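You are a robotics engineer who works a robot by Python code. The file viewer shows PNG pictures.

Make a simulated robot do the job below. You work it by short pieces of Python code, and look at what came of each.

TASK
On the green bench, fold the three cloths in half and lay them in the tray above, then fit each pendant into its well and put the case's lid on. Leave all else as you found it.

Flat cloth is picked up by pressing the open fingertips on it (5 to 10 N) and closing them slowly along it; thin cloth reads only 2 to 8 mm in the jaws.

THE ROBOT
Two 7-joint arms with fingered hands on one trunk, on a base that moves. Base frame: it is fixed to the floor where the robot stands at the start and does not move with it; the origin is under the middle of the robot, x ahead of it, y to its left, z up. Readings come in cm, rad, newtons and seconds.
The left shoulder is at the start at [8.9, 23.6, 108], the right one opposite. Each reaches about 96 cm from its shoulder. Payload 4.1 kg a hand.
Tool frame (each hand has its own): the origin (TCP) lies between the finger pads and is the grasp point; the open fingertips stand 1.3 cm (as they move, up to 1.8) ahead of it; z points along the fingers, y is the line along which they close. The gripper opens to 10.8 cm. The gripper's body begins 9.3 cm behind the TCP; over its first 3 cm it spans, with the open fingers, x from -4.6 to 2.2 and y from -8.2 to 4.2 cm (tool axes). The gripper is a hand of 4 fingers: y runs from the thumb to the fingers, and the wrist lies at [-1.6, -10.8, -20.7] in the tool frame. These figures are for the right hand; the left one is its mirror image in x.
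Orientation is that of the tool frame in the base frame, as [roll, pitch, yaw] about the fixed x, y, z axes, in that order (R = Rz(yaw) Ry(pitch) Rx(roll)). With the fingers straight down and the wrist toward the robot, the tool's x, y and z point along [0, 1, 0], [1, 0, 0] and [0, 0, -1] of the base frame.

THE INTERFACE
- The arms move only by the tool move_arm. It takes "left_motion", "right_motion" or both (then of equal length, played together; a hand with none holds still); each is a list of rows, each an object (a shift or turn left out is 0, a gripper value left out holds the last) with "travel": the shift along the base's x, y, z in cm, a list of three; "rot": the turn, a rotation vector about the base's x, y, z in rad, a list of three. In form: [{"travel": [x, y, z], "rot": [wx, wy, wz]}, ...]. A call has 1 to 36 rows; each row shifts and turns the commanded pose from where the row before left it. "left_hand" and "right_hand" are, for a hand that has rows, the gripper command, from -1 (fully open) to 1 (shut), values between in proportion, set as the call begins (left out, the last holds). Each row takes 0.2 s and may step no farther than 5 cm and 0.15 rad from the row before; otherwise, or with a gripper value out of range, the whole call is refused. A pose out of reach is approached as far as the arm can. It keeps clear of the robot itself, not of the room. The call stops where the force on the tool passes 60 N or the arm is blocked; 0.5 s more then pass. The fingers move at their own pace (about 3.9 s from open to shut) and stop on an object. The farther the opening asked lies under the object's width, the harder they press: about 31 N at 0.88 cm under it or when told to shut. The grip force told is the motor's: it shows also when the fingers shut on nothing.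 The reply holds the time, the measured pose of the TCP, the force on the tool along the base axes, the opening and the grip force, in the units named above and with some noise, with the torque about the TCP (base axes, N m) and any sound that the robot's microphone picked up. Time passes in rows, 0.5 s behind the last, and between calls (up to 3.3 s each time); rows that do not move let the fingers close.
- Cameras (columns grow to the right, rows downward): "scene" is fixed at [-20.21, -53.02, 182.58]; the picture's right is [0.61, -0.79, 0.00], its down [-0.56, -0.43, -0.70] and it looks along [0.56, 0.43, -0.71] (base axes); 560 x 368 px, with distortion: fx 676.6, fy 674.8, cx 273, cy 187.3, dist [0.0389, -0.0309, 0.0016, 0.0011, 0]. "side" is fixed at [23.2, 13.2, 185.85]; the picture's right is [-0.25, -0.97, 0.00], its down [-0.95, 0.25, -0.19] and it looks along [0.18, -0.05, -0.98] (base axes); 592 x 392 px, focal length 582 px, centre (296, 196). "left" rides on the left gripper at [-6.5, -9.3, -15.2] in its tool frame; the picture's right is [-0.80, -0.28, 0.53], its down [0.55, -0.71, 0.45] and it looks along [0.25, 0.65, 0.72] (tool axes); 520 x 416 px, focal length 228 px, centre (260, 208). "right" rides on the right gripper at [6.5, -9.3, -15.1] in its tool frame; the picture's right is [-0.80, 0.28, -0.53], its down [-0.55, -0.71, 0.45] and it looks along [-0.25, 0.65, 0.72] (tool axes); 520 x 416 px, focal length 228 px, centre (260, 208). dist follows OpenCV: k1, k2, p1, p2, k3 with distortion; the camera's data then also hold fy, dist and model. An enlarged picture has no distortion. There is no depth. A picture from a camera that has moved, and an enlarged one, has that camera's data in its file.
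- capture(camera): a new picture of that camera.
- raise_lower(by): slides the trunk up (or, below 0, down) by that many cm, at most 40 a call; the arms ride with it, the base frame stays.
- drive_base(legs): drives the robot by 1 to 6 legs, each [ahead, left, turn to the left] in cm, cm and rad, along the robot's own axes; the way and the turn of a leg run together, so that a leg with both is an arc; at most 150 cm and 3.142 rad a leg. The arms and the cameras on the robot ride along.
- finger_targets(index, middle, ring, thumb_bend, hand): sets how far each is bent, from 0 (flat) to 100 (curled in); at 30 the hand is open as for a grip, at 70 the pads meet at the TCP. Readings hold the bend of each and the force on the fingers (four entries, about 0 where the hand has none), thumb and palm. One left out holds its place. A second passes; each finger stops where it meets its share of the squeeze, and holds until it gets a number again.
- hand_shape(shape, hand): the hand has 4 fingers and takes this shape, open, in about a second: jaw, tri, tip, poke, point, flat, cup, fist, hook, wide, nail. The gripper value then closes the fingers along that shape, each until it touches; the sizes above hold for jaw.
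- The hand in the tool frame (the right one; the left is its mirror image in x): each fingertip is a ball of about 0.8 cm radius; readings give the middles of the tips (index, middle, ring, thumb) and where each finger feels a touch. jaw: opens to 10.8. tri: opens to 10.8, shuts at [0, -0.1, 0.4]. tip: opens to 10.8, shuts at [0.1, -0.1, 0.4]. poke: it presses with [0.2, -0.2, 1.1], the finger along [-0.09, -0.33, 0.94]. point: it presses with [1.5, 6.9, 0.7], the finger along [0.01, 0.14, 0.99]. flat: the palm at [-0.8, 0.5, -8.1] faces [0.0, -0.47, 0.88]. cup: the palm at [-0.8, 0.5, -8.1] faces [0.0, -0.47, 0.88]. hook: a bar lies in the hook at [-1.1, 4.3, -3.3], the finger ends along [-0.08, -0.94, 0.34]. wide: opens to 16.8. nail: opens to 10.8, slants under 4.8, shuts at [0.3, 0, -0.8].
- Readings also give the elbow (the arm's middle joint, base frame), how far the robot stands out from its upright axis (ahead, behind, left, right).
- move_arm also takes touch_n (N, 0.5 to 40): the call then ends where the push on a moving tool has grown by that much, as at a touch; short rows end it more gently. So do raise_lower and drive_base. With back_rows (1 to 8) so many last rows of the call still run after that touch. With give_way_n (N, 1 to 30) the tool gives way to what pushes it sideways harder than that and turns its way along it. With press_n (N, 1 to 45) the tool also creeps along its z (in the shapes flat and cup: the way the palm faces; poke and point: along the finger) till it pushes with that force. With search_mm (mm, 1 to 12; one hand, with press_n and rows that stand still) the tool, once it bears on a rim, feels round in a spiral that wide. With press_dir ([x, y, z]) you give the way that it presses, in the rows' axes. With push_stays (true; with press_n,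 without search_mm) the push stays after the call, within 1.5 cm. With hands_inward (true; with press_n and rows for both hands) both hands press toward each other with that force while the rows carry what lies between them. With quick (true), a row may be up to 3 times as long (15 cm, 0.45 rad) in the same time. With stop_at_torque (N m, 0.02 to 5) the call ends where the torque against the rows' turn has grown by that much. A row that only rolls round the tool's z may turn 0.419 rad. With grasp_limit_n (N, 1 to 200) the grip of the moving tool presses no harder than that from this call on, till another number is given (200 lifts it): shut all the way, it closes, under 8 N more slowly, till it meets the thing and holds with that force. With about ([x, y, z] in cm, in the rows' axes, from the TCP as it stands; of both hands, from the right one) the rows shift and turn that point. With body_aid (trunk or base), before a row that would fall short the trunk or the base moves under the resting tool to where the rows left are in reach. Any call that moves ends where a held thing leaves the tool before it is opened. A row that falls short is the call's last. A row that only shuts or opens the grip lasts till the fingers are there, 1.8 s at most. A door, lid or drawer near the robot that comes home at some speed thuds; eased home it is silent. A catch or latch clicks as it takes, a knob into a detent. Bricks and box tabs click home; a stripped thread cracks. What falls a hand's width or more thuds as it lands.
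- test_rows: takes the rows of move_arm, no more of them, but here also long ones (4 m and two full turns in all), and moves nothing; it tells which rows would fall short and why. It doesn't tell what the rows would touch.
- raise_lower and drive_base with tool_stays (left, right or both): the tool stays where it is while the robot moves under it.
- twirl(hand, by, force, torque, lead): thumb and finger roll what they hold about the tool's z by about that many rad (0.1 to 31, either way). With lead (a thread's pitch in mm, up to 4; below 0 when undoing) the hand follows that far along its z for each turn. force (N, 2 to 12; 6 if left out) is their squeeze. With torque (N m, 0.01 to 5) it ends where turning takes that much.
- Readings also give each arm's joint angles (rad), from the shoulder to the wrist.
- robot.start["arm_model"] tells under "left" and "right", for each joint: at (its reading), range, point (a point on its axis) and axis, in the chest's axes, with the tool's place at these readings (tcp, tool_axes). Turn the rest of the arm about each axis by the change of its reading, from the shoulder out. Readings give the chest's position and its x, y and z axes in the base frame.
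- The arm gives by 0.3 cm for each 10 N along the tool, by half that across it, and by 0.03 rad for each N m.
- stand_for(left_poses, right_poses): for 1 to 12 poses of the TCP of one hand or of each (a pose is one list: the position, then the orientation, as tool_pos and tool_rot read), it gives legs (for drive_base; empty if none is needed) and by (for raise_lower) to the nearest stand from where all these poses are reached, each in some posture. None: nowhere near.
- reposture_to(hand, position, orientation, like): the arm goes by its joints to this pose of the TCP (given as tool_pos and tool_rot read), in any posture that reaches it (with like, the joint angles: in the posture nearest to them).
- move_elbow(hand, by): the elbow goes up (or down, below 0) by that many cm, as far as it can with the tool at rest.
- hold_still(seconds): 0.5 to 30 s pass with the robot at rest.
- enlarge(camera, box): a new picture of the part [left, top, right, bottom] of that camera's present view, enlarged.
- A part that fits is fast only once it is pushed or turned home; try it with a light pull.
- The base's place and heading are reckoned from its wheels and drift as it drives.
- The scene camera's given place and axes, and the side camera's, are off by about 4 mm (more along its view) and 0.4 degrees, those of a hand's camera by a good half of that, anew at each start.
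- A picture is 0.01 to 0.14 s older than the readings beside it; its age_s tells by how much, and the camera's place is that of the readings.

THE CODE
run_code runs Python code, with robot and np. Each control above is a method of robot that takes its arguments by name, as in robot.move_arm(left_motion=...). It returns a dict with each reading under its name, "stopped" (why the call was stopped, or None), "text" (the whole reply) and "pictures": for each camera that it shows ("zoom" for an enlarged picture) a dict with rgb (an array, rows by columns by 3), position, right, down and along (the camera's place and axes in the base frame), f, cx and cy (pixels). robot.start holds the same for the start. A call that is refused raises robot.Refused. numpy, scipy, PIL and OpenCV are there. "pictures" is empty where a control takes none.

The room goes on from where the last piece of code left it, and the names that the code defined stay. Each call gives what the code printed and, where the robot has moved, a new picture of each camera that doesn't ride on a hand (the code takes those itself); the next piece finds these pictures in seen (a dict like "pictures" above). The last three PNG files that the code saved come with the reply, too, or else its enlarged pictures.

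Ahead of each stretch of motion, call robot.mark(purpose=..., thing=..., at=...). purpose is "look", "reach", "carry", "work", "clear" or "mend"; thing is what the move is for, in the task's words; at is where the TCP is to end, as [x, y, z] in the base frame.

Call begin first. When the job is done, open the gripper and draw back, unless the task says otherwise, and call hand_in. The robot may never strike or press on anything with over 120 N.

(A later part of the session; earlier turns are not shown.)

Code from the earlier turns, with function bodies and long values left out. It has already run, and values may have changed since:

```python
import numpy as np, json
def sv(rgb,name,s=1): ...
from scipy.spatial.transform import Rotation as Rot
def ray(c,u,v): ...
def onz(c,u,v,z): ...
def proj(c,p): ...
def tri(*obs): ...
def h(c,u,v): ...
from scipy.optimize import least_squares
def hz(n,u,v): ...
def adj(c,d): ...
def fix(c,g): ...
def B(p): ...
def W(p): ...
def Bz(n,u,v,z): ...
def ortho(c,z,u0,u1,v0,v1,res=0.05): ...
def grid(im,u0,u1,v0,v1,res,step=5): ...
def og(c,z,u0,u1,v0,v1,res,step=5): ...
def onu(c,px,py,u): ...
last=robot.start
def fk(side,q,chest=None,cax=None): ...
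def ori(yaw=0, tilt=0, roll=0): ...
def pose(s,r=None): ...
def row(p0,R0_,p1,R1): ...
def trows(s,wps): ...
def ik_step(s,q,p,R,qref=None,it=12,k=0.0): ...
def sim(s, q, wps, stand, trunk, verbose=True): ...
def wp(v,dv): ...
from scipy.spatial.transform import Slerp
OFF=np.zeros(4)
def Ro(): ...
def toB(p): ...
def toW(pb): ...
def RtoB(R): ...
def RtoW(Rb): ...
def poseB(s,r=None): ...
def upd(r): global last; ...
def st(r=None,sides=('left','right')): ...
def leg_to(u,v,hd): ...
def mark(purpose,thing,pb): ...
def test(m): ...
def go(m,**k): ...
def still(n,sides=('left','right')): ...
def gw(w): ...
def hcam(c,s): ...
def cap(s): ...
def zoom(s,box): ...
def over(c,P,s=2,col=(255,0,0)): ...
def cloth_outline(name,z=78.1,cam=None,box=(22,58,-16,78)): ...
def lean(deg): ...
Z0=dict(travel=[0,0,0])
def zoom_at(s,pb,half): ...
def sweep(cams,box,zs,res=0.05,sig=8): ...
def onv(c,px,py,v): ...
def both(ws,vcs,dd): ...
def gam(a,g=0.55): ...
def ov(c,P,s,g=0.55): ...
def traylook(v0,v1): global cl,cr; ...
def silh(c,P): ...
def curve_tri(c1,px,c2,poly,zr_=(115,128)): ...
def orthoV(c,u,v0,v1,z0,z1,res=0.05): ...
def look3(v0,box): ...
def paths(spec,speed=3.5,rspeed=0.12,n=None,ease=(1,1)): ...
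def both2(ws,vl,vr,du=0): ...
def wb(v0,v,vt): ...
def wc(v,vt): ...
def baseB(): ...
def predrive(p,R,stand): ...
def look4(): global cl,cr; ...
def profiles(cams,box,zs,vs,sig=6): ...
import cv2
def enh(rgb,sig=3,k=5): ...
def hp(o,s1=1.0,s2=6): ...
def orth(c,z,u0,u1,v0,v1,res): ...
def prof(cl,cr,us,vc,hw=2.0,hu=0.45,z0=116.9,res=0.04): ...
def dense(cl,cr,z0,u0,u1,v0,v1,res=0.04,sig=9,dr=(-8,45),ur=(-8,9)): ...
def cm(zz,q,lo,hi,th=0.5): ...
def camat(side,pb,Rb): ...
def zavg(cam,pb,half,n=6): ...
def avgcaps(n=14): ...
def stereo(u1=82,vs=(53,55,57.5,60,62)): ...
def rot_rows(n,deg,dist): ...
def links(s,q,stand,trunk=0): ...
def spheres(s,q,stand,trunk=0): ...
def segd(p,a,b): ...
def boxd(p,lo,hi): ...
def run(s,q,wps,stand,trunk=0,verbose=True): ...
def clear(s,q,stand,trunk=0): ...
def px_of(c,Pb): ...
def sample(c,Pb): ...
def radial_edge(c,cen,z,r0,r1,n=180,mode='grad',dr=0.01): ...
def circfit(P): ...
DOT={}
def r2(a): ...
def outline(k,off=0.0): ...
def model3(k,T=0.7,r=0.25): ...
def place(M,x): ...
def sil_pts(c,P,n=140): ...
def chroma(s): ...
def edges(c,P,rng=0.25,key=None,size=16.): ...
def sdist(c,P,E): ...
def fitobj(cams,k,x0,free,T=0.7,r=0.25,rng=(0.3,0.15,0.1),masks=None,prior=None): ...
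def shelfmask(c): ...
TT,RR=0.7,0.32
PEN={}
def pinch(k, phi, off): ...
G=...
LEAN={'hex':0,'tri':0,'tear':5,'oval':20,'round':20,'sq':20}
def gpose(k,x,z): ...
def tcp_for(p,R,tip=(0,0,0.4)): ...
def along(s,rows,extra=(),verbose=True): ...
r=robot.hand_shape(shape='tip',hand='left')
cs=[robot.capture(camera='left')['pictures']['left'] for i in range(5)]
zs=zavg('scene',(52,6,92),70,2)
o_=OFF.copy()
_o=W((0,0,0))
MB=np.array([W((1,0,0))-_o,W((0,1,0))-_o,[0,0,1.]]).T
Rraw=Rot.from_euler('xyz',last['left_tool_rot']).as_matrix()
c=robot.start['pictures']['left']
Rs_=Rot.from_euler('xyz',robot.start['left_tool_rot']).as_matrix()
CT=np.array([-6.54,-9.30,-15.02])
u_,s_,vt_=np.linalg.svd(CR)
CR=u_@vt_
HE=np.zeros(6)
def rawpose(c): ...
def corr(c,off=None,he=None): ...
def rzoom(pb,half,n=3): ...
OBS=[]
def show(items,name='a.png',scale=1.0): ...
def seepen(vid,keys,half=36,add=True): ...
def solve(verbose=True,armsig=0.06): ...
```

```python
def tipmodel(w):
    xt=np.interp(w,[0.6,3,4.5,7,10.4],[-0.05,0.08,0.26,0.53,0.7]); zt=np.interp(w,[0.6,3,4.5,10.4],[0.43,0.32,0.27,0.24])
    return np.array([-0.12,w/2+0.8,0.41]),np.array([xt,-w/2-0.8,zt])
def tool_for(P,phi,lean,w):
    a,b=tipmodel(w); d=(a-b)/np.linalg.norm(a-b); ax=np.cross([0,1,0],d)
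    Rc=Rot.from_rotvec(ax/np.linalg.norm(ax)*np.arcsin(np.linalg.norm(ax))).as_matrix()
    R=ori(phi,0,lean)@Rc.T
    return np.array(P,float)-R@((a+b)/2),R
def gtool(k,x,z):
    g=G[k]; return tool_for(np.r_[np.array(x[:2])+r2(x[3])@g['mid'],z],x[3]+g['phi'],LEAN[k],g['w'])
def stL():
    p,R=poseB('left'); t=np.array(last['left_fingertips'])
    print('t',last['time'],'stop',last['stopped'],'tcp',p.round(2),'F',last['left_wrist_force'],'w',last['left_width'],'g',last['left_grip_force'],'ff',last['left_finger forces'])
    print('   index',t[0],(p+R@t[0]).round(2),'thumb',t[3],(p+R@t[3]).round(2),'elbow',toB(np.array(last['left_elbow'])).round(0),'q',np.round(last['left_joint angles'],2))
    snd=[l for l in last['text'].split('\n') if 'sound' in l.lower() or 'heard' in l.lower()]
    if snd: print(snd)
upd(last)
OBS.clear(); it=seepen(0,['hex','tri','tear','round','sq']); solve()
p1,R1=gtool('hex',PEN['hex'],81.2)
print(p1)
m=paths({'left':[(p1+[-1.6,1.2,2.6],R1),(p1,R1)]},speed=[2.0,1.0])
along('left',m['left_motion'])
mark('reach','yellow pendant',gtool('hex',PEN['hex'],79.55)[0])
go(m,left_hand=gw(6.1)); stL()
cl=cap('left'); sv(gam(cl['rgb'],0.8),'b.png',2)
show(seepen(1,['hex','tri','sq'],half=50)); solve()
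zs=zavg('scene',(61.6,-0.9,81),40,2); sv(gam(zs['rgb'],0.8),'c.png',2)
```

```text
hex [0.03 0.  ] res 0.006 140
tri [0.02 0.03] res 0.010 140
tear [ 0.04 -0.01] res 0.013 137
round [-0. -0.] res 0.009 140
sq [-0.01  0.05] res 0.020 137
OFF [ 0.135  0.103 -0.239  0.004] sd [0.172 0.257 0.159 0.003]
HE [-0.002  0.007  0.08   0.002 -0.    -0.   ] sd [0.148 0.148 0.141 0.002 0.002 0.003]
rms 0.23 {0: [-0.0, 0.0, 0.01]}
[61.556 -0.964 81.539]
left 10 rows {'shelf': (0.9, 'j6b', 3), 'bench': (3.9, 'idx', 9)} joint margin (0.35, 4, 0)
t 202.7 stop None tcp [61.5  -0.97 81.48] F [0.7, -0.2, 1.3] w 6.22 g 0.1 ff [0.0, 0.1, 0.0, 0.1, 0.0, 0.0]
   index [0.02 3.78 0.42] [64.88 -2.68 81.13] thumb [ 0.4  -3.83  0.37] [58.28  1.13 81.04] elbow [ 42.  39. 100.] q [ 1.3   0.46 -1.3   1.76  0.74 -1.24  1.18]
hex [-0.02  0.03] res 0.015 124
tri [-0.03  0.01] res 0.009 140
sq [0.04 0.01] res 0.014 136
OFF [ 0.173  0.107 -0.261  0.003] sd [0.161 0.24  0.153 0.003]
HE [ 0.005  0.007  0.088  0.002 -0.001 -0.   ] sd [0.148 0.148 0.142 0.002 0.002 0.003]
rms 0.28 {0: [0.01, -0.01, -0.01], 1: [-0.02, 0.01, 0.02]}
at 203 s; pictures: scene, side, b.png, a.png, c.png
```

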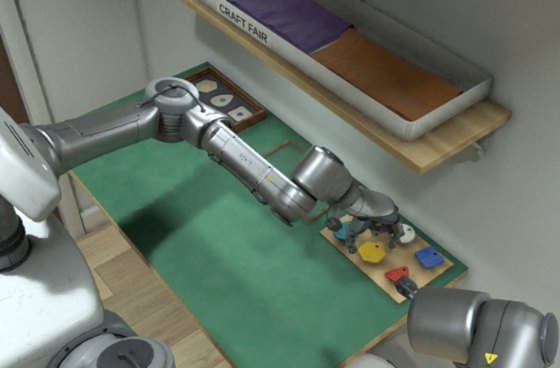

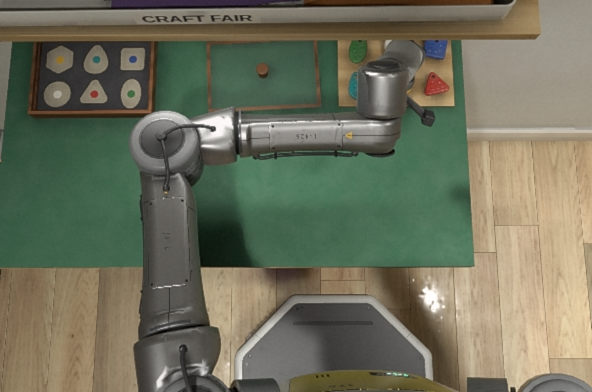

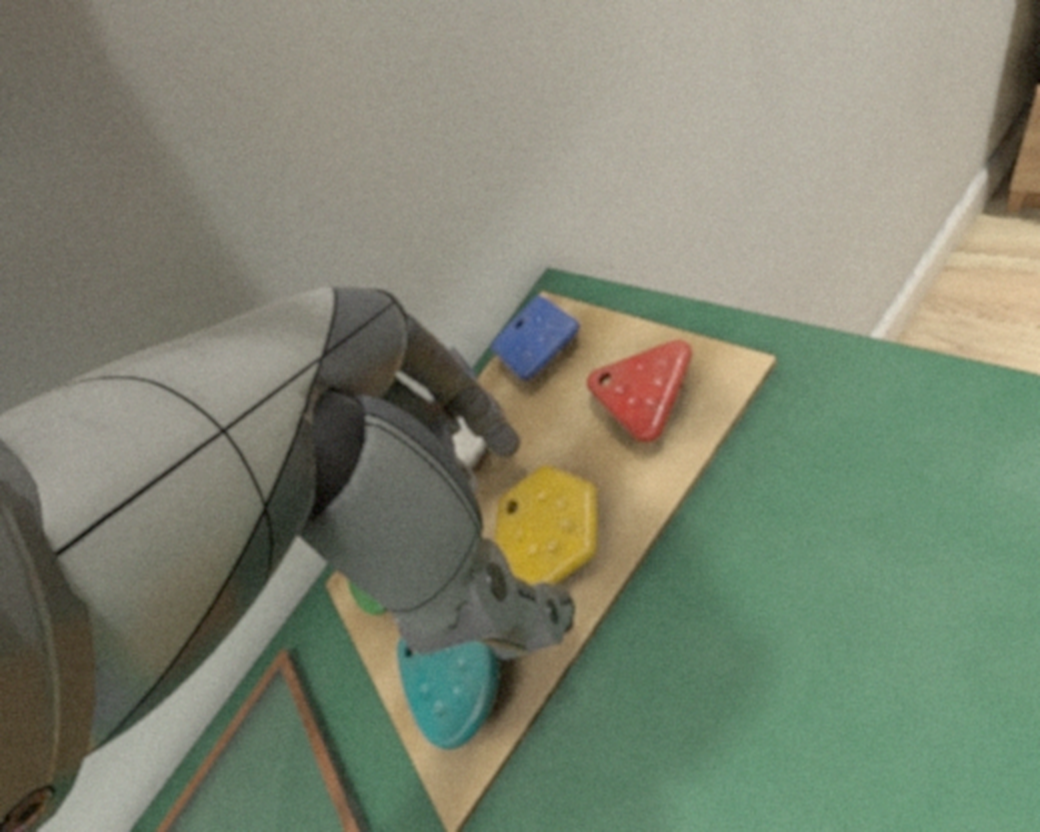

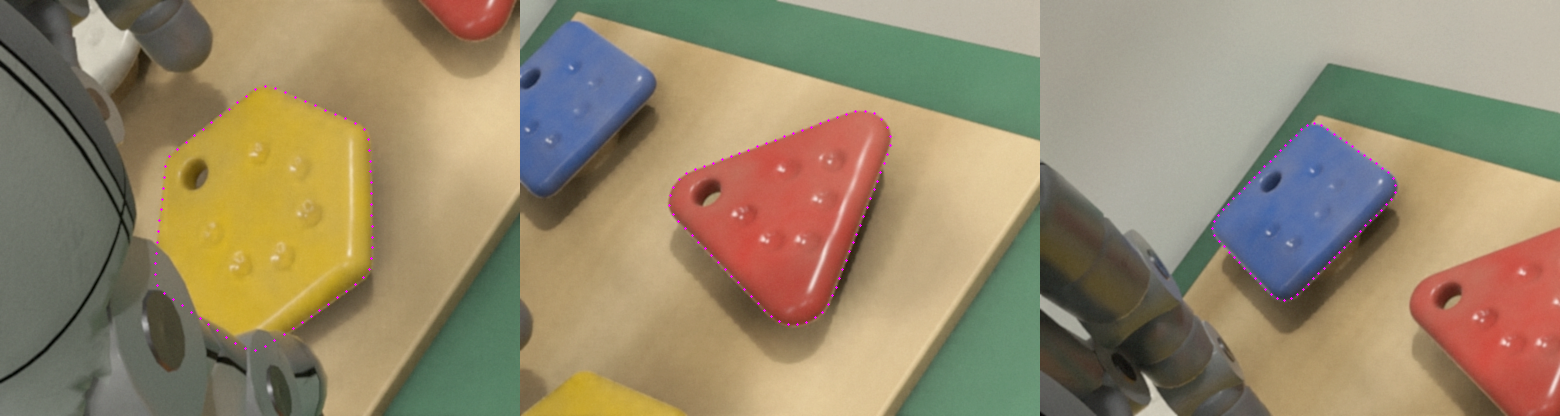

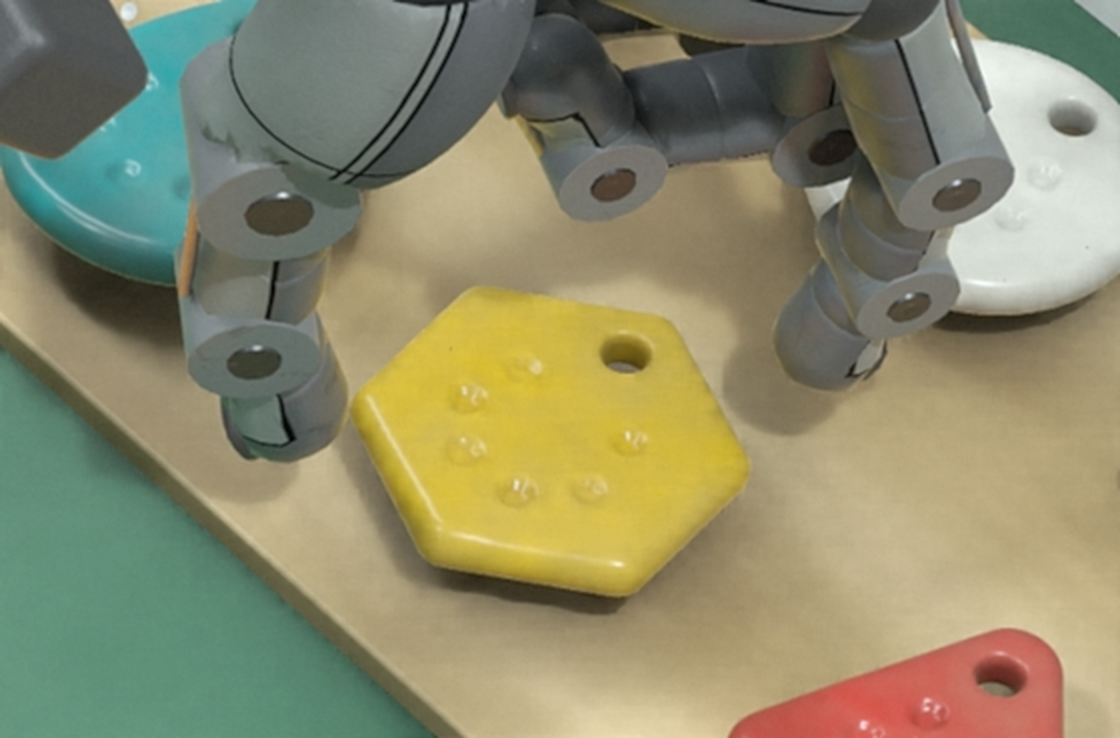

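```python
def tipsB(model=False):
    p,R=poseB('left'); t=np.array(last['left_fingertips'])
    a,b=(t[0],t[3]) if not model else tipmodel(last['left_width'])
    return p+R@a,p+R@b
def drawballs(c,cs_,s=2,g=0.8,col=(255,0,255),r=0.8):
    im=cv2.resize(gam(np.clip(c['rgb'],0,255).astype(np.uint8),g),None,fx=s,fy=s,interpolation=cv2.INTER_CUBIC)
    rs=np.random.RandomState(0).randn(1500,3); rs/=np.linalg.norm(rs,axis=1)[:,None]
    for P in cs_:
        q,_,_=sil_pts(c,P+r*rs,36)
        for a in q: cv2.circle(im,(int(round((a[0]+0.5)*s-0.5)),int(round((a[1]+0.5)*s-0.5))),2,col,-1)
    return im
tb=tipsB(True); print(tb,tipsB())
sv(drawballs(zs,tb),'a.png',1)
z=corr(rzoom((61.6,-0.9,81),70)); sv(drawballs(z,tb,2.5),'b.png',1)
```

```text
(array([64.971, -2.881, 81.118]), array([58.267,  1.189, 81.13 ])) (array([64.919, -2.697, 81.106]), array([58.319,  1.111, 81.022]))
at 203 s; pictures: a.png, b.png
```

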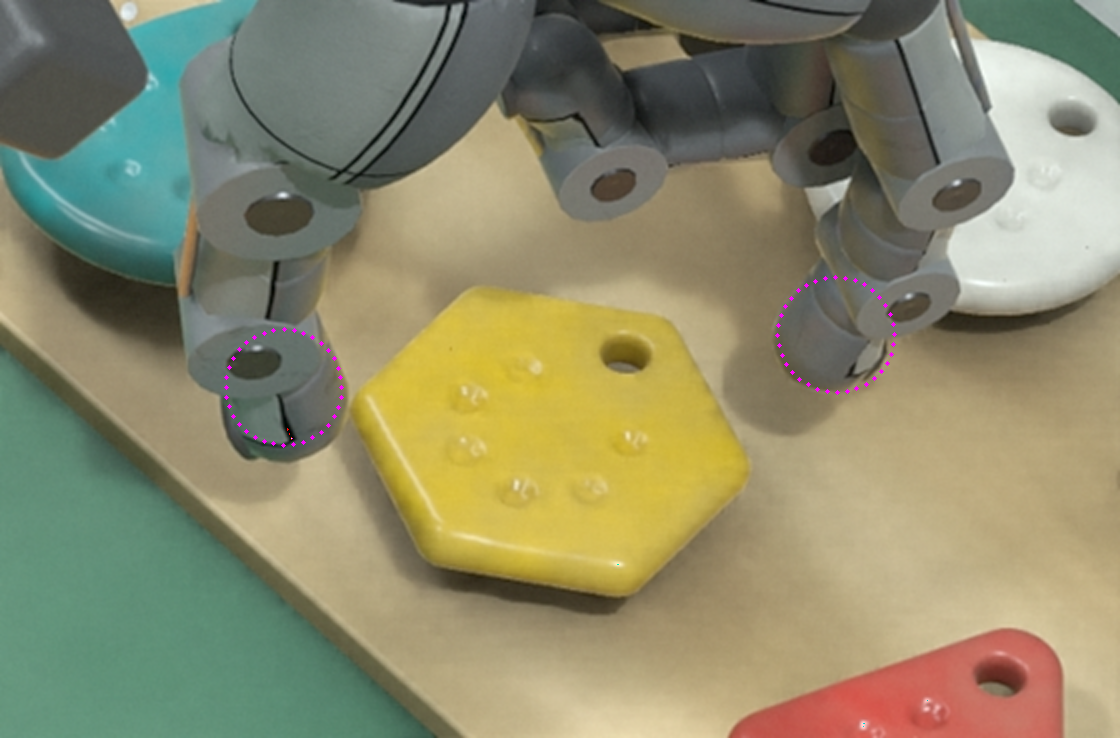

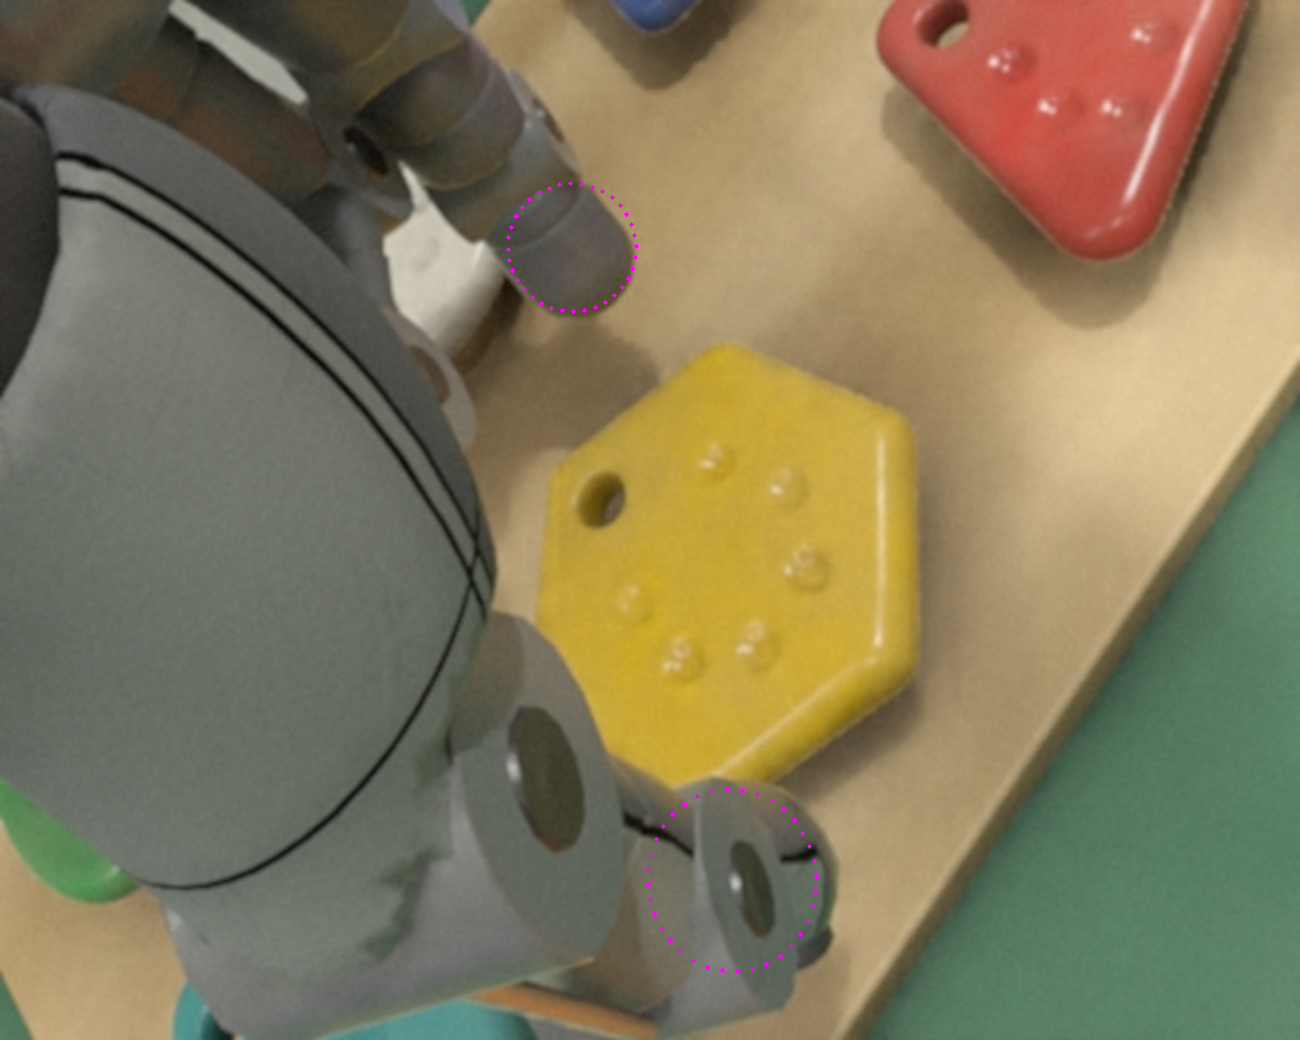

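```python
p1,R1=gtool('hex',PEN['hex'],79.55)
m=paths({'left':[(p1,R1)]},n=3); go(m); stL()
go({'left_motion':[Z0]},left_hand=1,grasp_limit_n=8); stL()
print(last['text'])
zs=zavg('scene',(61.6,-0.9,80),40,2); sv(drawballs(zs,tipsB()),'a.png',1)
z=corr(rzoom((61.6,-0.9,79.5),60)); sv(drawballs(z,tipsB(),2),'b.png',1)
```

```text
t 203.6 stop None tcp [61.61 -1.   79.96] F [1.5, -0.2, 1.3] w 6.22 g 0.1 ff [0.0, 0.0, 0.0, 0.0, 0.0, 0.0]
   index [0.02 3.78 0.42] [64.99 -2.72 79.63] thumb [ 0.4  -3.83  0.37] [58.4  1.1 79.5] elbow [42. 39. 99.] q [ 1.27  0.45 -1.31  1.75  0.71 -1.22  1.18]
t 205.3 stop None tcp [61.63 -1.01 79.98] F [1.5, -0.2, 1.3] w 4.44 g 8.2 ff [7.9, 0.1, 0.0, 0.0, 8.0, 0.1]
   index [0.03 2.82 0.38] [64.16 -2.27 79.67] thumb [ 0.24 -3.34  0.27] [58.77  0.73 79.63] elbow [42. 39. 99.] q [ 1.27  0.45 -1.31  1.75  0.71 -1.22  1.18]
time: 205.3
left_tool_pos: [59.26, -16.31, 80.24]
left_tool_rot: [3.117, 0.0, 0.847]
left_wrist_force: [1.5, -0.2, 1.3]
left_mean force: [1.53, -0.23, 1.29]
left_wrist_torque: [0.01, 0.4, 0.1]
left_width: 4.44
left_grip_force: 8.2
left_shape: tip
left_bend: [55.0, 97.0, 99.0, 53.0]
left_finger forces: [7.9, 0.1, 0.0, 0.0, 8.0, 0.1]
left_fingertips: [[0.03, 2.82, 0.38], [1.03, -0.44, -5.64], [2.71, -0.66, -6.54], [0.24, -3.34, 0.27]]
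left_touch: [[0.0, 2.27, 0.46], -, -, [0.23, -2.79, 0.34]]
left_joint angles: [1.274, 0.454, -1.307, 1.752, 0.71, -1.222, 1.18]
left_elbow: [50.2, 26.8, 99.3]
right_tool_pos: [34.6, -46.3, 99.96]
right_tool_rot: [3.136, 0.0, 1.054]
right_wrist_force: [-0.1, -1.3, 0.6]
right_mean force: [-0.14, -1.36, 0.59]
right_wrist_torque: [0.23, 0.25, -0.06]
right_width: 10.63
right_grip_force: 0.0
right_shape: jaw
right_bend: [31.0, 30.0, 30.0, 27.0]
right_finger forces: [0.0, 0.0, 0.0, 0.1, 0.1, 0.0]
right_fingertips: [[0.87, 6.12, 0.41], [-0.93, 6.16, 0.46], [-2.7, 6.18, 0.05], [-0.62, -6.09, 0.2]]
right_joint angles: [1.47, 1.97, -1.286, 2.042, -1.639, 1.114, -2.374]
right_elbow: [-8.3, -50.1, 121.1]
left joints allow a turn about the tool's z of: [2.094, -2.269]
trunk travel left (down, up): [-57.7, 36.3]
robot x, y, heading: [-1.64, 9.94, -0.251]
stands out: [71.0, 29.0, 35.0, 68.0]
chest position: [-1.28, 9.59, 106.92]
chest axes: [[0.9686, -0.2488, -0.0036], [0.2488, 0.9686, 0.002], [0.003, -0.0028, 1.0]]
at 205 s; pictures: scene, side, a.png, b.png
```

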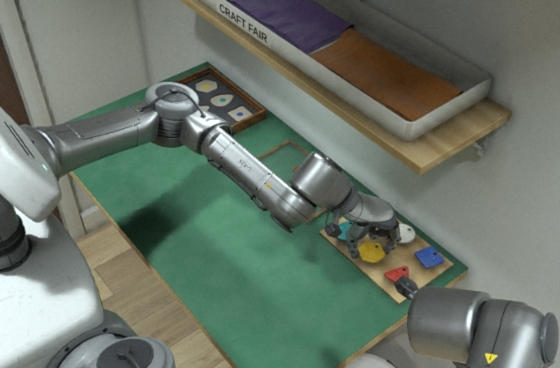

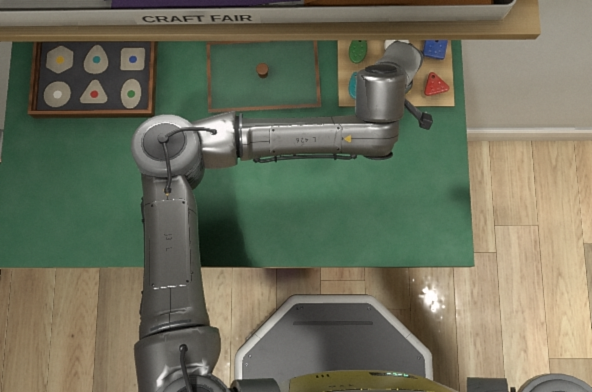

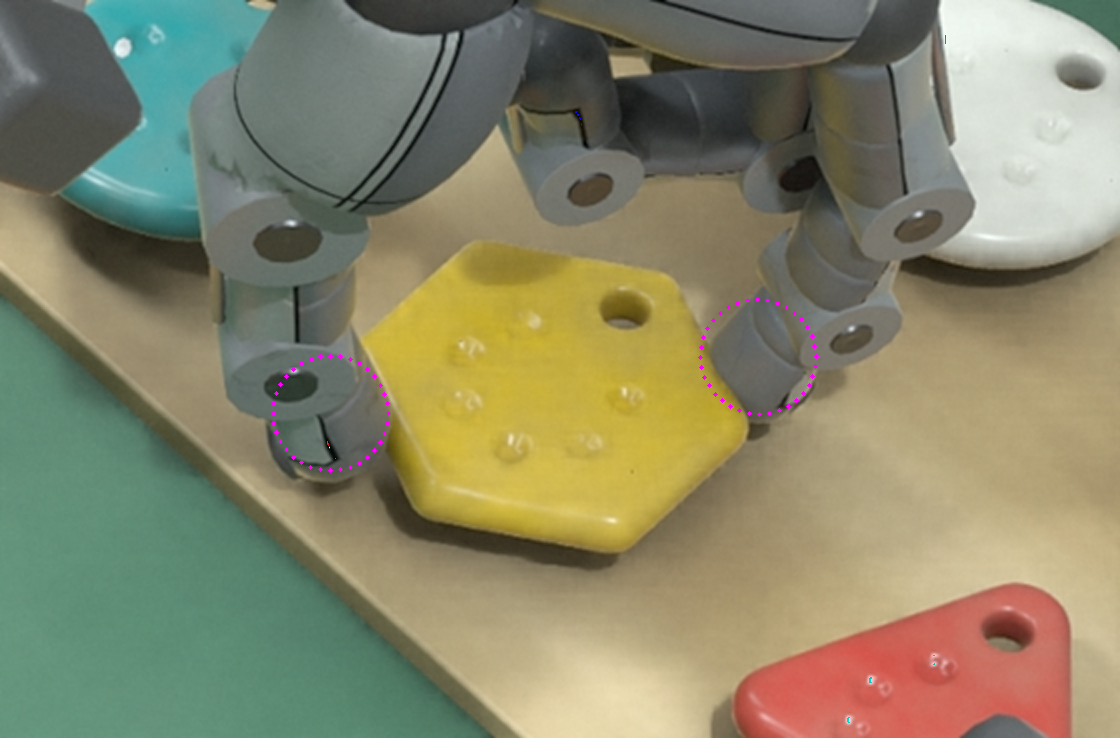

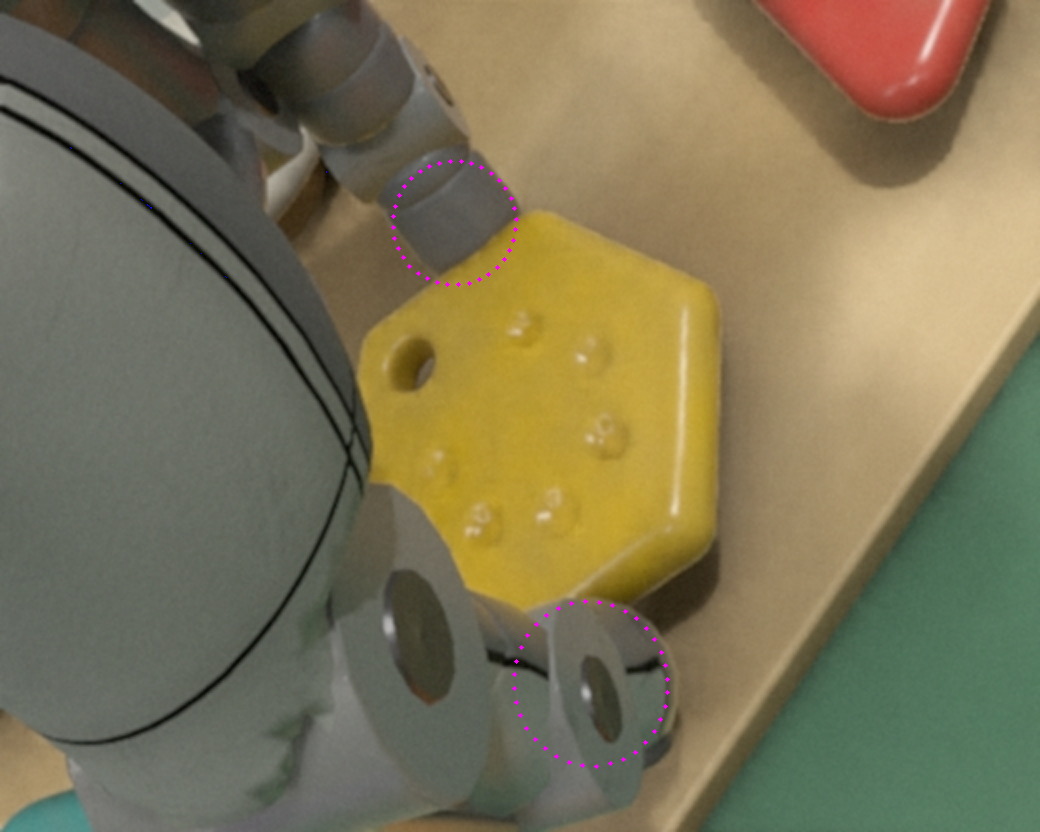

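```python
def objR(x): return Rot.from_euler('zyx',[x[3]]+(list(x[4:6]) if len(x)>4 else [0,0]),degrees=True).as_matrix()
def tox(p,R): return np.r_[p,Rot.from_matrix(R).as_euler('zyx',degrees=True)]
def toolB():
    # tool pose from the camera's data and the readings, averaged
    c=robot.capture(camera='left')['pictures']['left']; p,A=rawpose(c); Rt=A@CR.T; pt=p-Rt@CT
    p1,R1=toB(pt),RtoB(Rt); p2,R2=poseB('left')
    return (p1+p2)/2, Rot.from_matrix(np.array([R1,R2])).mean().as_matrix()
HELD={}
def inhand(k,x0=None,scene=False,rng=(0.4,0.2,0.1,0.08),zsig=0.15):
    p,R=toolB()
    if x0 is None: x0=tox(p+R@HELD[k][0],R@HELD[k][1])
    x0=np.r_[x0,np.zeros(6-len(x0))]
    cams=[corr(rzoom(x0[:3],56,4))]
    if scene: cams.append(zavg('scene',x0[:3],32,3))
    free=[0,1,2,3,4,5] if k!='round' else [0,1,2,4,5]
    x,e,obs=fitobj(cams,k,x0,free,TT,RR,rng=rng,prior=lambda xx:np.r_[(xx[2]-x0[2])/zsig,(xx[4:]-x0[4:])/3.0]*0.02)
    HELD[k]=(R.T@(x[:3]-p),R.T@objR(x))
    print(k,'pose',x.round(2),'res %.3f'%e,[len(o[1]) for o in obs],'in tool',HELD[k][0].round(2))
    return x,[(c,k,x,E) for c,E,pc in obs]
x,it=inhand('hex',PEN['hex'],scene=True)
x2,it2=inhand('hex',PEN['hex'],scene=False)
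show(it2)
def tool_from_obj(k,x):
    R=objR(x)@HELD[k][1].T; return np.array(x[:3])-R@HELD[k][0],R
p0,R0=poseB('left')
pw,Rw=tool_from_obj('hex',[*DOT['hex'],81.1,0.25])
def carrypath(pw,Rw,zt=83.2):
    p0,R0=poseB('left'); sl=Slerp([0,1],Rot.from_matrix(np.array([R0,Rw])))
    f_=lambda t,z:(np.r_[(p0+(pw-p0)*t)[:2],z],sl(t).as_matrix())
    return paths({'left':[(p0+[0,0,1.3],R0),f_(0.07,zt-0.3),f_(0.5,zt),f_(0.95,zt-0.15),(pw,Rw)]},speed=[1.1,2.6,4.6,4.6,1.8])
m=carrypath(pw,Rw); along('left',m['left_motion']); print(np.round([np.linalg.norm(r['travel']) for r in m['left_motion']],1))
```

```text
hex pose [61.52 -0.79 79.39  7.28 -1.17 -0.21] res 0.010 [110, 132] in tool [ 0.15 -0.22  0.58]
hex pose [61.3  -0.78 79.71  7.49  0.41  0.61] res 0.007 [114] in tool [ 0.06 -0.41  0.26]
left 21 rows {'wall': (1.3, 'pip', 20), 'shelf': (2.6, 'j6b', 4), 'bench': (2.8, 'idx', 0)} joint margin (0.55, 4, 8)
[0.5 0.9 2.1 2.9 3.1 3.7 4.2 4.5 4.6 4.5 4.3 4.4 4.7 4.8 4.6 4.2 3.6 2.7 1.9 1.6 0.7]
at 205 s; pictures: a.png
```

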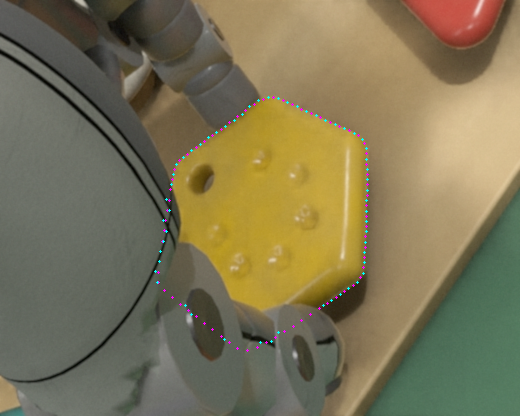

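```python
def fit2(cams,k,x0,free,rng=(0.4,0.2,0.1,0.08),prior=None):
    M=model3(k,TT,RR); x=np.r_[np.array(x0,float),np.zeros(6-len(x0))]; b=np.zeros(len(cams))
    for rg in rng:
        obs=[]
        for c in cams:
            E,ok,pc=edges(c,place(M,x),rg); obs.append((c,E[ok],pc))
        def f_(y):
            xx=x.copy(); xx[free]=y[:len(free)]; P=place(M,xx); bb=y[len(free):]
            return np.concatenate([sdist(c,P,E)/pc-bb[i] for i,(c,E,pc) in enumerate(obs)]+[bb*0.3]+([prior(xx)] if prior else []))
        rr=least_squares(f_,np.r_[x[free],b],loss='cauchy',f_scale=0.02,x_scale=np.r_[np.array([1,1,1,20,20,20])[free],np.ones(len(b))])
        x[free]=rr.x[:len(free)]; b=rr.x[len(free):]
    return x,np.median(np.abs(rr.fun)),obs,b
def inhand(k,x0=None,scene=False,rng=(0.4,0.2,0.1,0.08),tiltsig=1.5):
    p,R=toolB()
    if x0 is None: x0=tox(p+R@HELD[k][0],R@HELD[k][1])
    x0=np.r_[x0,np.zeros(6-len(x0))]
    cams=[corr(rzoom(x0[:3],56,4))]
    if scene: cams.append(zavg('scene',x0[:3],32,3))
    free=[0,1,3,4,5] if k!='round' else [0,1,4,5]
    x,e,obs,b=fit2(cams,k,x0,free,rng=rng,prior=lambda xx:(xx[4:]-x0[4:])/tiltsig*0.02)
    HELD[k]=(R.T@(x[:3]-p),R.T@objR(x))
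    print(k,'pose',x.round(2),'res %.3f'%e,'bias',b.round(3),[len(o[1]) for o in obs],'in tool',HELD[k][0].round(2))
    return x,[(c,k,x,E) for c,E,pc in obs]
x,it=inhand('hex',PEN['hex'],scene=True)
x,it2=inhand('hex',PEN['hex'],scene=False)
xs,e,obs,b=fit2([it[1][0]],'hex',PEN['hex'],[0,1,3]); print('scene only',xs.round(2),e,b)
for k in ('tri','sq','tear'):
    c=corr(rzoom(PEN[k][:3],50)); xs,e,obs,b=fit2([c],k,PEN[k],[0,1,3]); print(k,(xs[:4]-PEN[k]).round(2),round(e,3),b)
show(it2)
```

```text
hex pose [61.49 -0.82 79.45  7.3  -1.3   0.17] res 0.011 bias [-0.016 -0.008] [109, 132] in tool [ 0.11 -0.24  0.53]
hex pose [61.49 -0.77 79.45  7.26 -0.09  0.05] res 0.008 bias [0.024] [110] in tool [ 0.15 -0.26  0.53]
scene only [61.49 -0.83 79.45  7.88  0.    0.  ] 0.014078480279674791 [0.006]
tri [-0.01  0.01  0.    0.33] 0.005 [-0.]
sq [ 0.04  0.01  0.   -0.02] 0.012 [-0.003]
tear [-0.01  0.05  0.    0.15] 0.006 [0.014]
at 205 s; pictures: a.png
```

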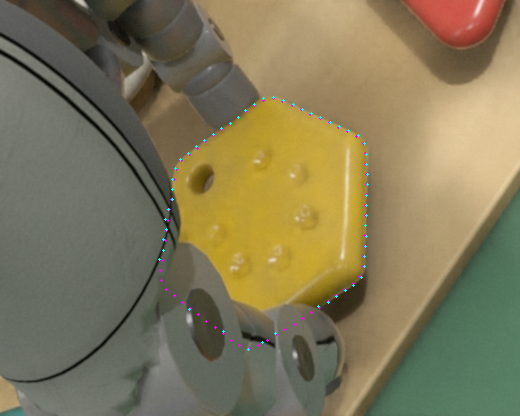

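```python
pw,Rw=tool_from_obj('hex',[DOT['hex'][0]-0.3,DOT['hex'][1],81.3,0.25])
m=carrypath(pw,Rw,83.2)
mark('carry','yellow pendant',tool_from_obj('hex',[*DOT['hex'],79.9,0.25])[0])
go(m); stL()
cl=cap('left'); sv(gam(cl['rgb'],0.8),'a.png',2)
zs=zavg('scene',(66,62,80),45,2); sv(drawballs(zs,tipsB()),'b.png',1)
x,it=inhand('hex'); show(it,'c.png',2)
```

```text
t 210.8 stop None tcp [67.28 65.22 81.74] F [0.6, -0.3, 1.8] w 4.39 g 7.8 ff [7.2, 0.1, 0.1, 0.0, 7.2, 0.0]
   index [-0.13  2.65  0.36] [69.39 63.6  81.45] thumb [ 0.24 -3.34  0.27] [64.67 67.31 81.38] elbow [ 25.  66. 107.] q [ 1.01  1.3  -0.99  1.14  1.98 -0.96 -0.7 ]
hex pose [67.15 65.45 81.2  -0.97  0.21  0.35] res 0.011 bias [0.014] [108] in tool [ 0.11 -0.27  0.53]
at 211 s; pictures: scene, side, a.png, b.png, c.png
```

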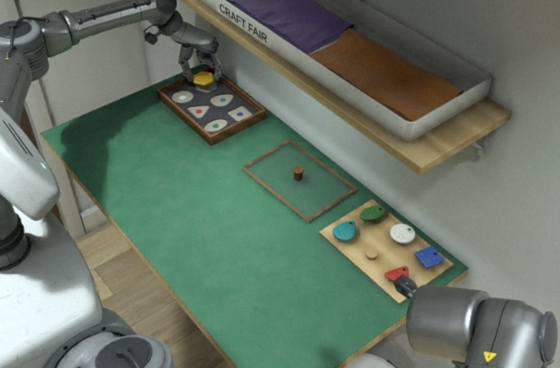

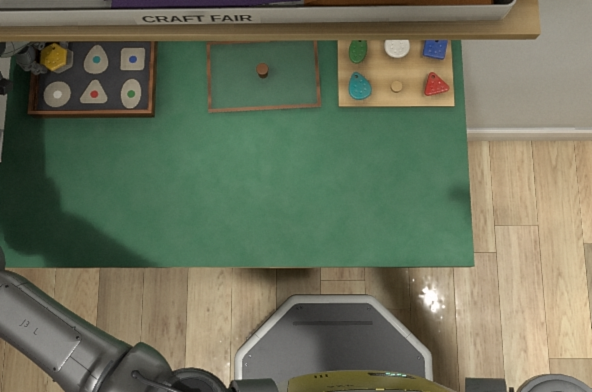

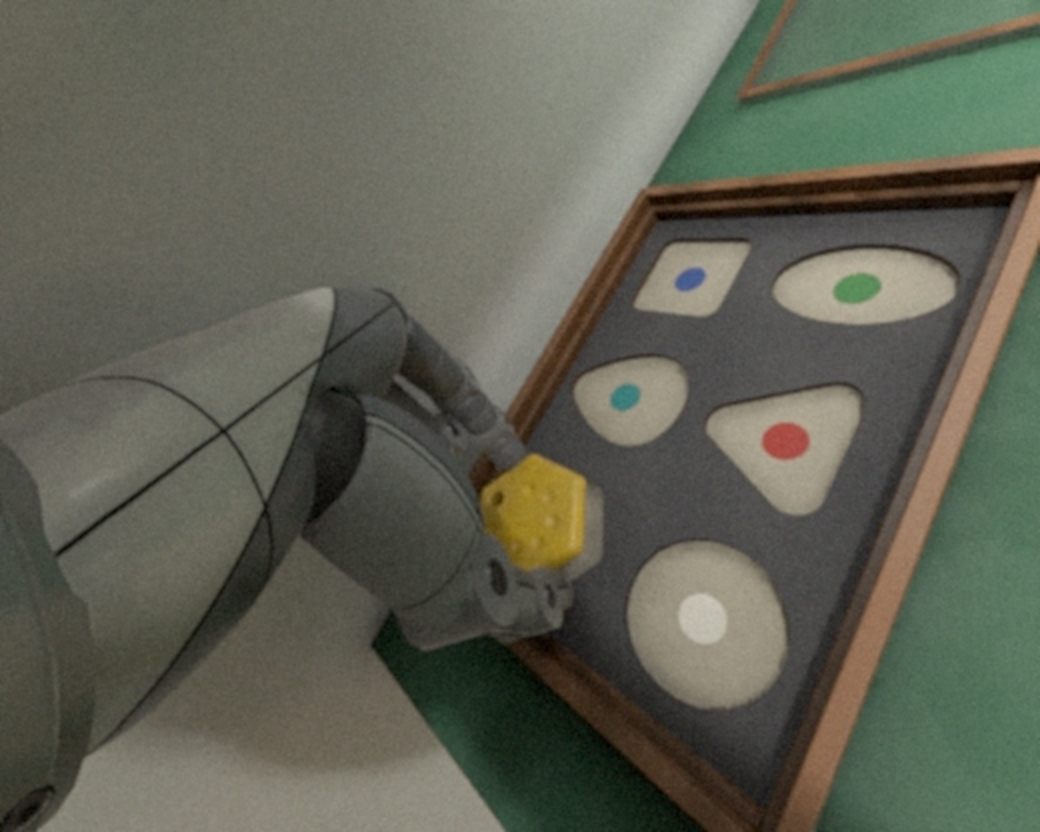

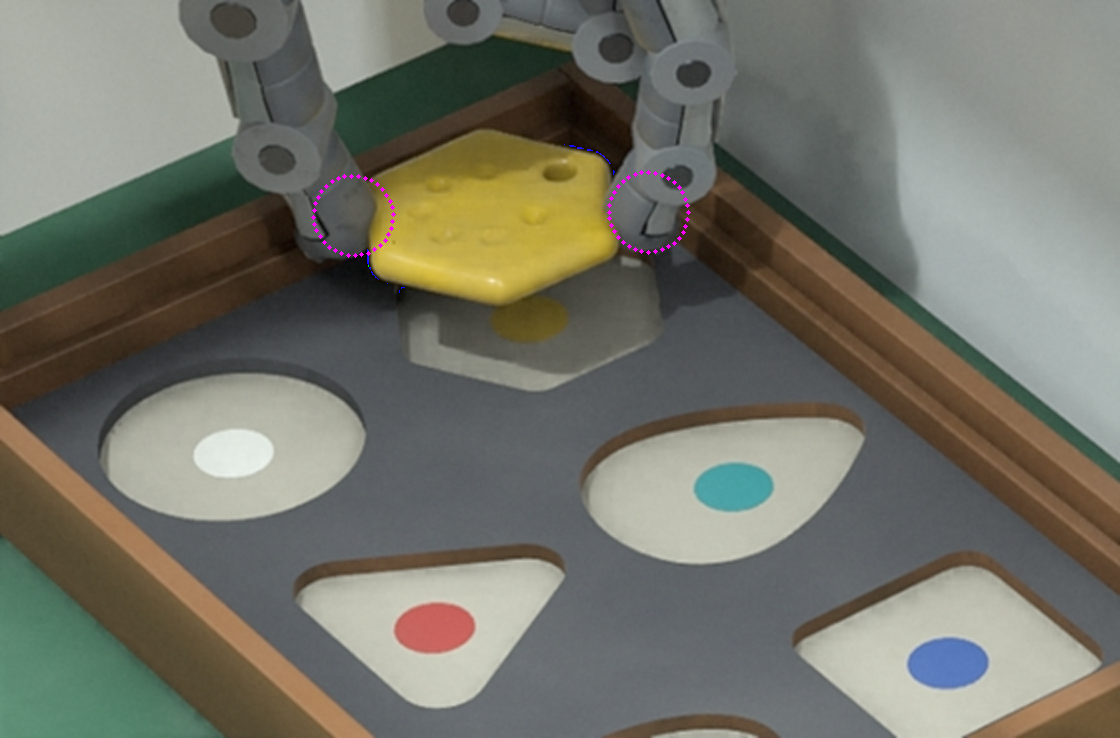

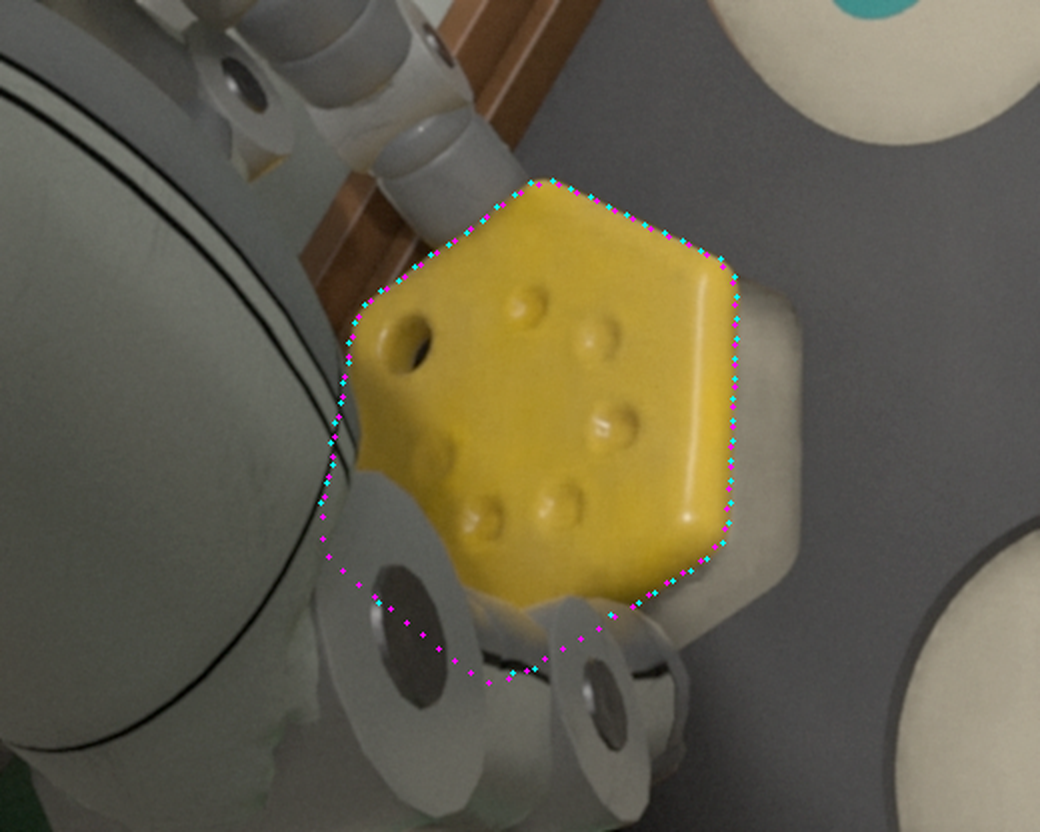

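```python
ZD=78.63
def seedots(keys):
    out=[]
    c0_=corr(robot.capture(camera='left')['pictures']['left'])
    for k in keys:
        px=px_of(c0_,[*DOT[k],ZD])[0]
        if not (15<px[0]<505 and 15<px[1]<400): continue
        z=rzoom([*DOT[k],ZD],34,2); c=corr(z)
        x,e=circfit(radial_edge(c,DOT[k],ZD,0.25,1.45,60))
        x,e=circfit(radial_edge(c,x[:2],ZD,0.55,1.05,60))
        print('  dot',k,(x[:2]-DOT[k]).round(2),'r %.2f'%x[2],'res %.3f'%e)
        if e<0.02 and abs(x[2]-0.8)<0.05: out.append(({a:z[a] for a in z if a!='rgb'},px_of(c,[*x[:2],ZD])[0],np.r_[DOT[k],ZD],k))
    return out
def localfit(ds,zs=0.15):
    def f_(y):
        r=[]
        for c,px,P,k in ds:
            cc=corr(c); d=np.linalg.norm(cc['position']-MB@P)
            Pc=np.r_[(P[:2]-[63.9,58.25])@r2(y[3]).T+[63.9,58.25],P[2]]+y[:3]
            r+=list((px_of(cc,Pc)[0]-px)*d/c['f']/0.015)
        return np.r_[r,y[:2]/1,y[2]/zs,y[3]/0.5]
    rr=least_squares(f_,np.zeros(4)); sd=np.sqrt(np.diag(np.linalg.inv(rr.jac.T@rr.jac)))
    print('case seen shifted by',rr.x.round(2),'sd',sd.round(2),'rms',np.sqrt(np.mean(rr.fun[:-4]**2)).round(2))
    return rr.x
ds=seedots(['round','tri','oval','tear','sq']); y=localfit(ds)
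zsd=zavg('side',x[:3],32,3); zsc=zavg('scene',x[:3],31,3)
xf,e,obs,b=fit2([zsd,zsc],'hex',x,[0,1,2,3],rng=(0.5,0.25,0.12,0.08)); print('fixed cams',xf.round(2),e,b,' hand cam minus shift',(x[:4]-y).round(2))
for k in ('round','tri','tear','hex'):
    xx,e=circfit(radial_edge(zs,DOT[k],ZD,0.5,1.1,60)); print('scene dot',k,(xx[:2]-DOT[k]).round(2),round(e,3))
show([(c,'hex',xf,E) for c,E,pc in obs[:1]],'a.png',1.5)
```

```text
dot round [ 0.15 -0.13] r 0.80 res 0.002
  dot tri [ 0.14 -0.11] r 0.80 res 0.001
  dot oval [ 0.13 -0.09] r 0.80 res 0.002
  dot tear [ 0.1  -0.11] r 0.79 res 0.001
  dot sq [ 0.09 -0.08] r 0.79 res 0.002
case seen shifted by [ 0.16 -0.14 -0.07 -0.08] sd [0.01 0.01 0.02 0.05] rms 0.35
fixed cams [66.89 65.61 81.33 -0.75  0.21  0.35] 0.014536609275546194 [-0.004 -0.009]  hand cam minus shift [66.99 65.59 81.27 -0.88]
scene dot round [-0.05 -0.08] 0.002
scene dot tri [-0.05 -0.08] 0.003
scene dot tear [-0.03 -0.07] 0.003
scene dot hex [-0.04 -0.07] 0.009
at 211 s; pictures: a.png
```

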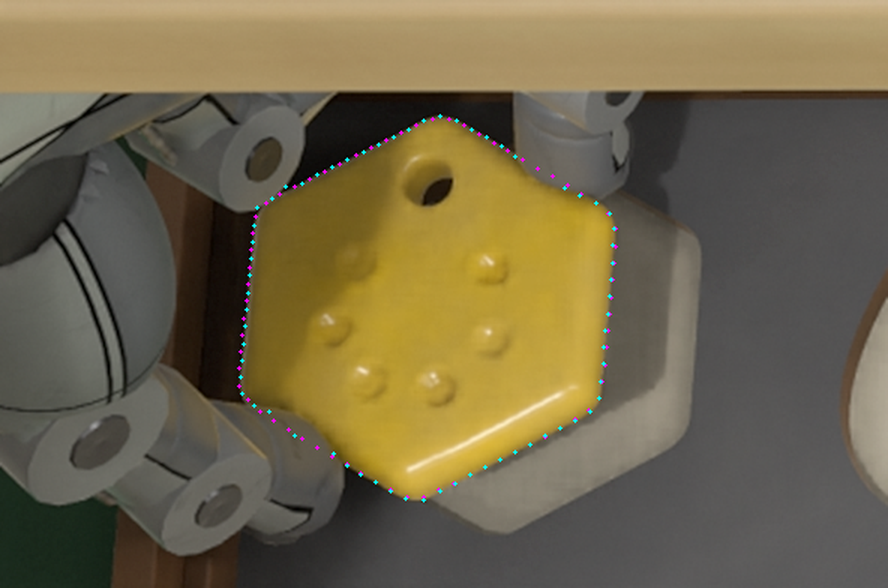

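```python
p,R=toolB()
xm=np.r_[66.92,65.59,81.33,-0.82,0.2,0.3]+np.r_[y[:4],0,0]
HELD['hex']=(R.T@(xm[:3]-p),R.T@objR(xm)); print(HELD['hex'][0])
SH=y.copy()
def target(k,z,tilt=0,duv=(0,0),sh=None):
    sh=SH if sh is None else sh
    P=np.r_[DOT[k]+duv,z]+sh[:3]; Ro_=Rot.from_euler('z',0.25+sh[3],degrees=True).as_matrix()
    if k=='round':
        p,R=toolB(); Ro_=Rot.from_euler('z',tox(p,R@HELD[k][1])[3],degrees=True).as_matrix() if np.linalg.norm(p[:2]-DOT[k])<5 else Ro_
    d=np.r_[r2(G[k]['phi'])@[1,0],0]; ax=np.cross(d,[0,0,1.])
    Ro_=Rot.from_rotvec(ax*np.radians(tilt)).as_matrix()@Ro_
    Rt=Ro_@HELD[k][1].T
    return P-Rt@HELD[k][0],Rt
pt,Rt=target('hex',80.05,3.5)
print(pt,[(pt+Rt@a).round(2) for a in (np.array([-0.1,3.05,0.4]),np.array([0.25,-3.6,0.3]))])
p0,R0=poseB('left')
m=paths({'left':[(np.r_[pt[:2],pt[2]+0.55],Rt),(pt,Rt)]},speed=[0.5,0.35]); along('left',m['left_motion'])
go(m); stL()
x,it=inhand('hex'); ds=seedots(['round','tri','tear']); y=localfit(ds); print('rel',(x[:4]-y).round(2),DOT['hex'])
zsd=zavg('side',x[:3],32,3); zsc=zavg('scene',x[:3],31,3)
xf,e,obs,b=fit2([zsd,zsc],'hex',np.r_[x[:4]-y,x[4:]],[0,1,2,3],rng=(0.3,0.12,0.08)); print('fixed cams',(xf[:4]+[-0.03,-0.03,0.075,0]).round(2))
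sv(gam(zsc['rgb'],0.7),'a.png',2); show(it,'b.png',2)
```

```text
[ 0.072 -0.327  0.469]
[67.85  65.123 80.478] [array([70.36, 63.34, 80.37]), array([65.02, 67.29, 79.84])]
left 5 rows {'wall': (1.7, 'pip', 1), 'shelf': (3.9, 'fore', 0), 'bench': (3.2, 'idx', 4)} joint margin (0.84, 5, 4)
t 212.3 stop None tcp [67.83 65.21 80.53] F [0.7, 1.2, 2.7] w 4.39 g 8.1 ff [7.5, 0.0, 0.1, 0.0, 8.4, 0.0]
   index [-0.13  2.65  0.36] [69.99 63.63 80.41] thumb [ 0.24 -3.34  0.27] [65.2  67.21 79.96] elbow [ 25.  66. 106.] q [ 0.96  1.3  -0.95  1.13  2.02 -0.91 -0.73]
hex pose [67.68 65.4  80.03  0.07 -2.02 -2.4 ] res 0.008 bias [0.019] [111] in tool [ 0.09 -0.3   0.47]
  dot round [ 0.14 -0.15] r 0.80 res 0.002
  dot tri [ 0.12 -0.12] r 0.80 res 0.001
  dot tear [ 0.07 -0.13] r 0.79 res 0.002
case seen shifted by [ 0.15 -0.16 -0.08 -0.12] sd [0.01 0.01 0.03 0.09] rms 0.28
rel [67.53 65.56 80.11  0.18] [67.494 65.475]
fixed cams [67.44 65.53 80.19  0.55]
at 212 s; pictures: scene, side, a.png, b.png
```

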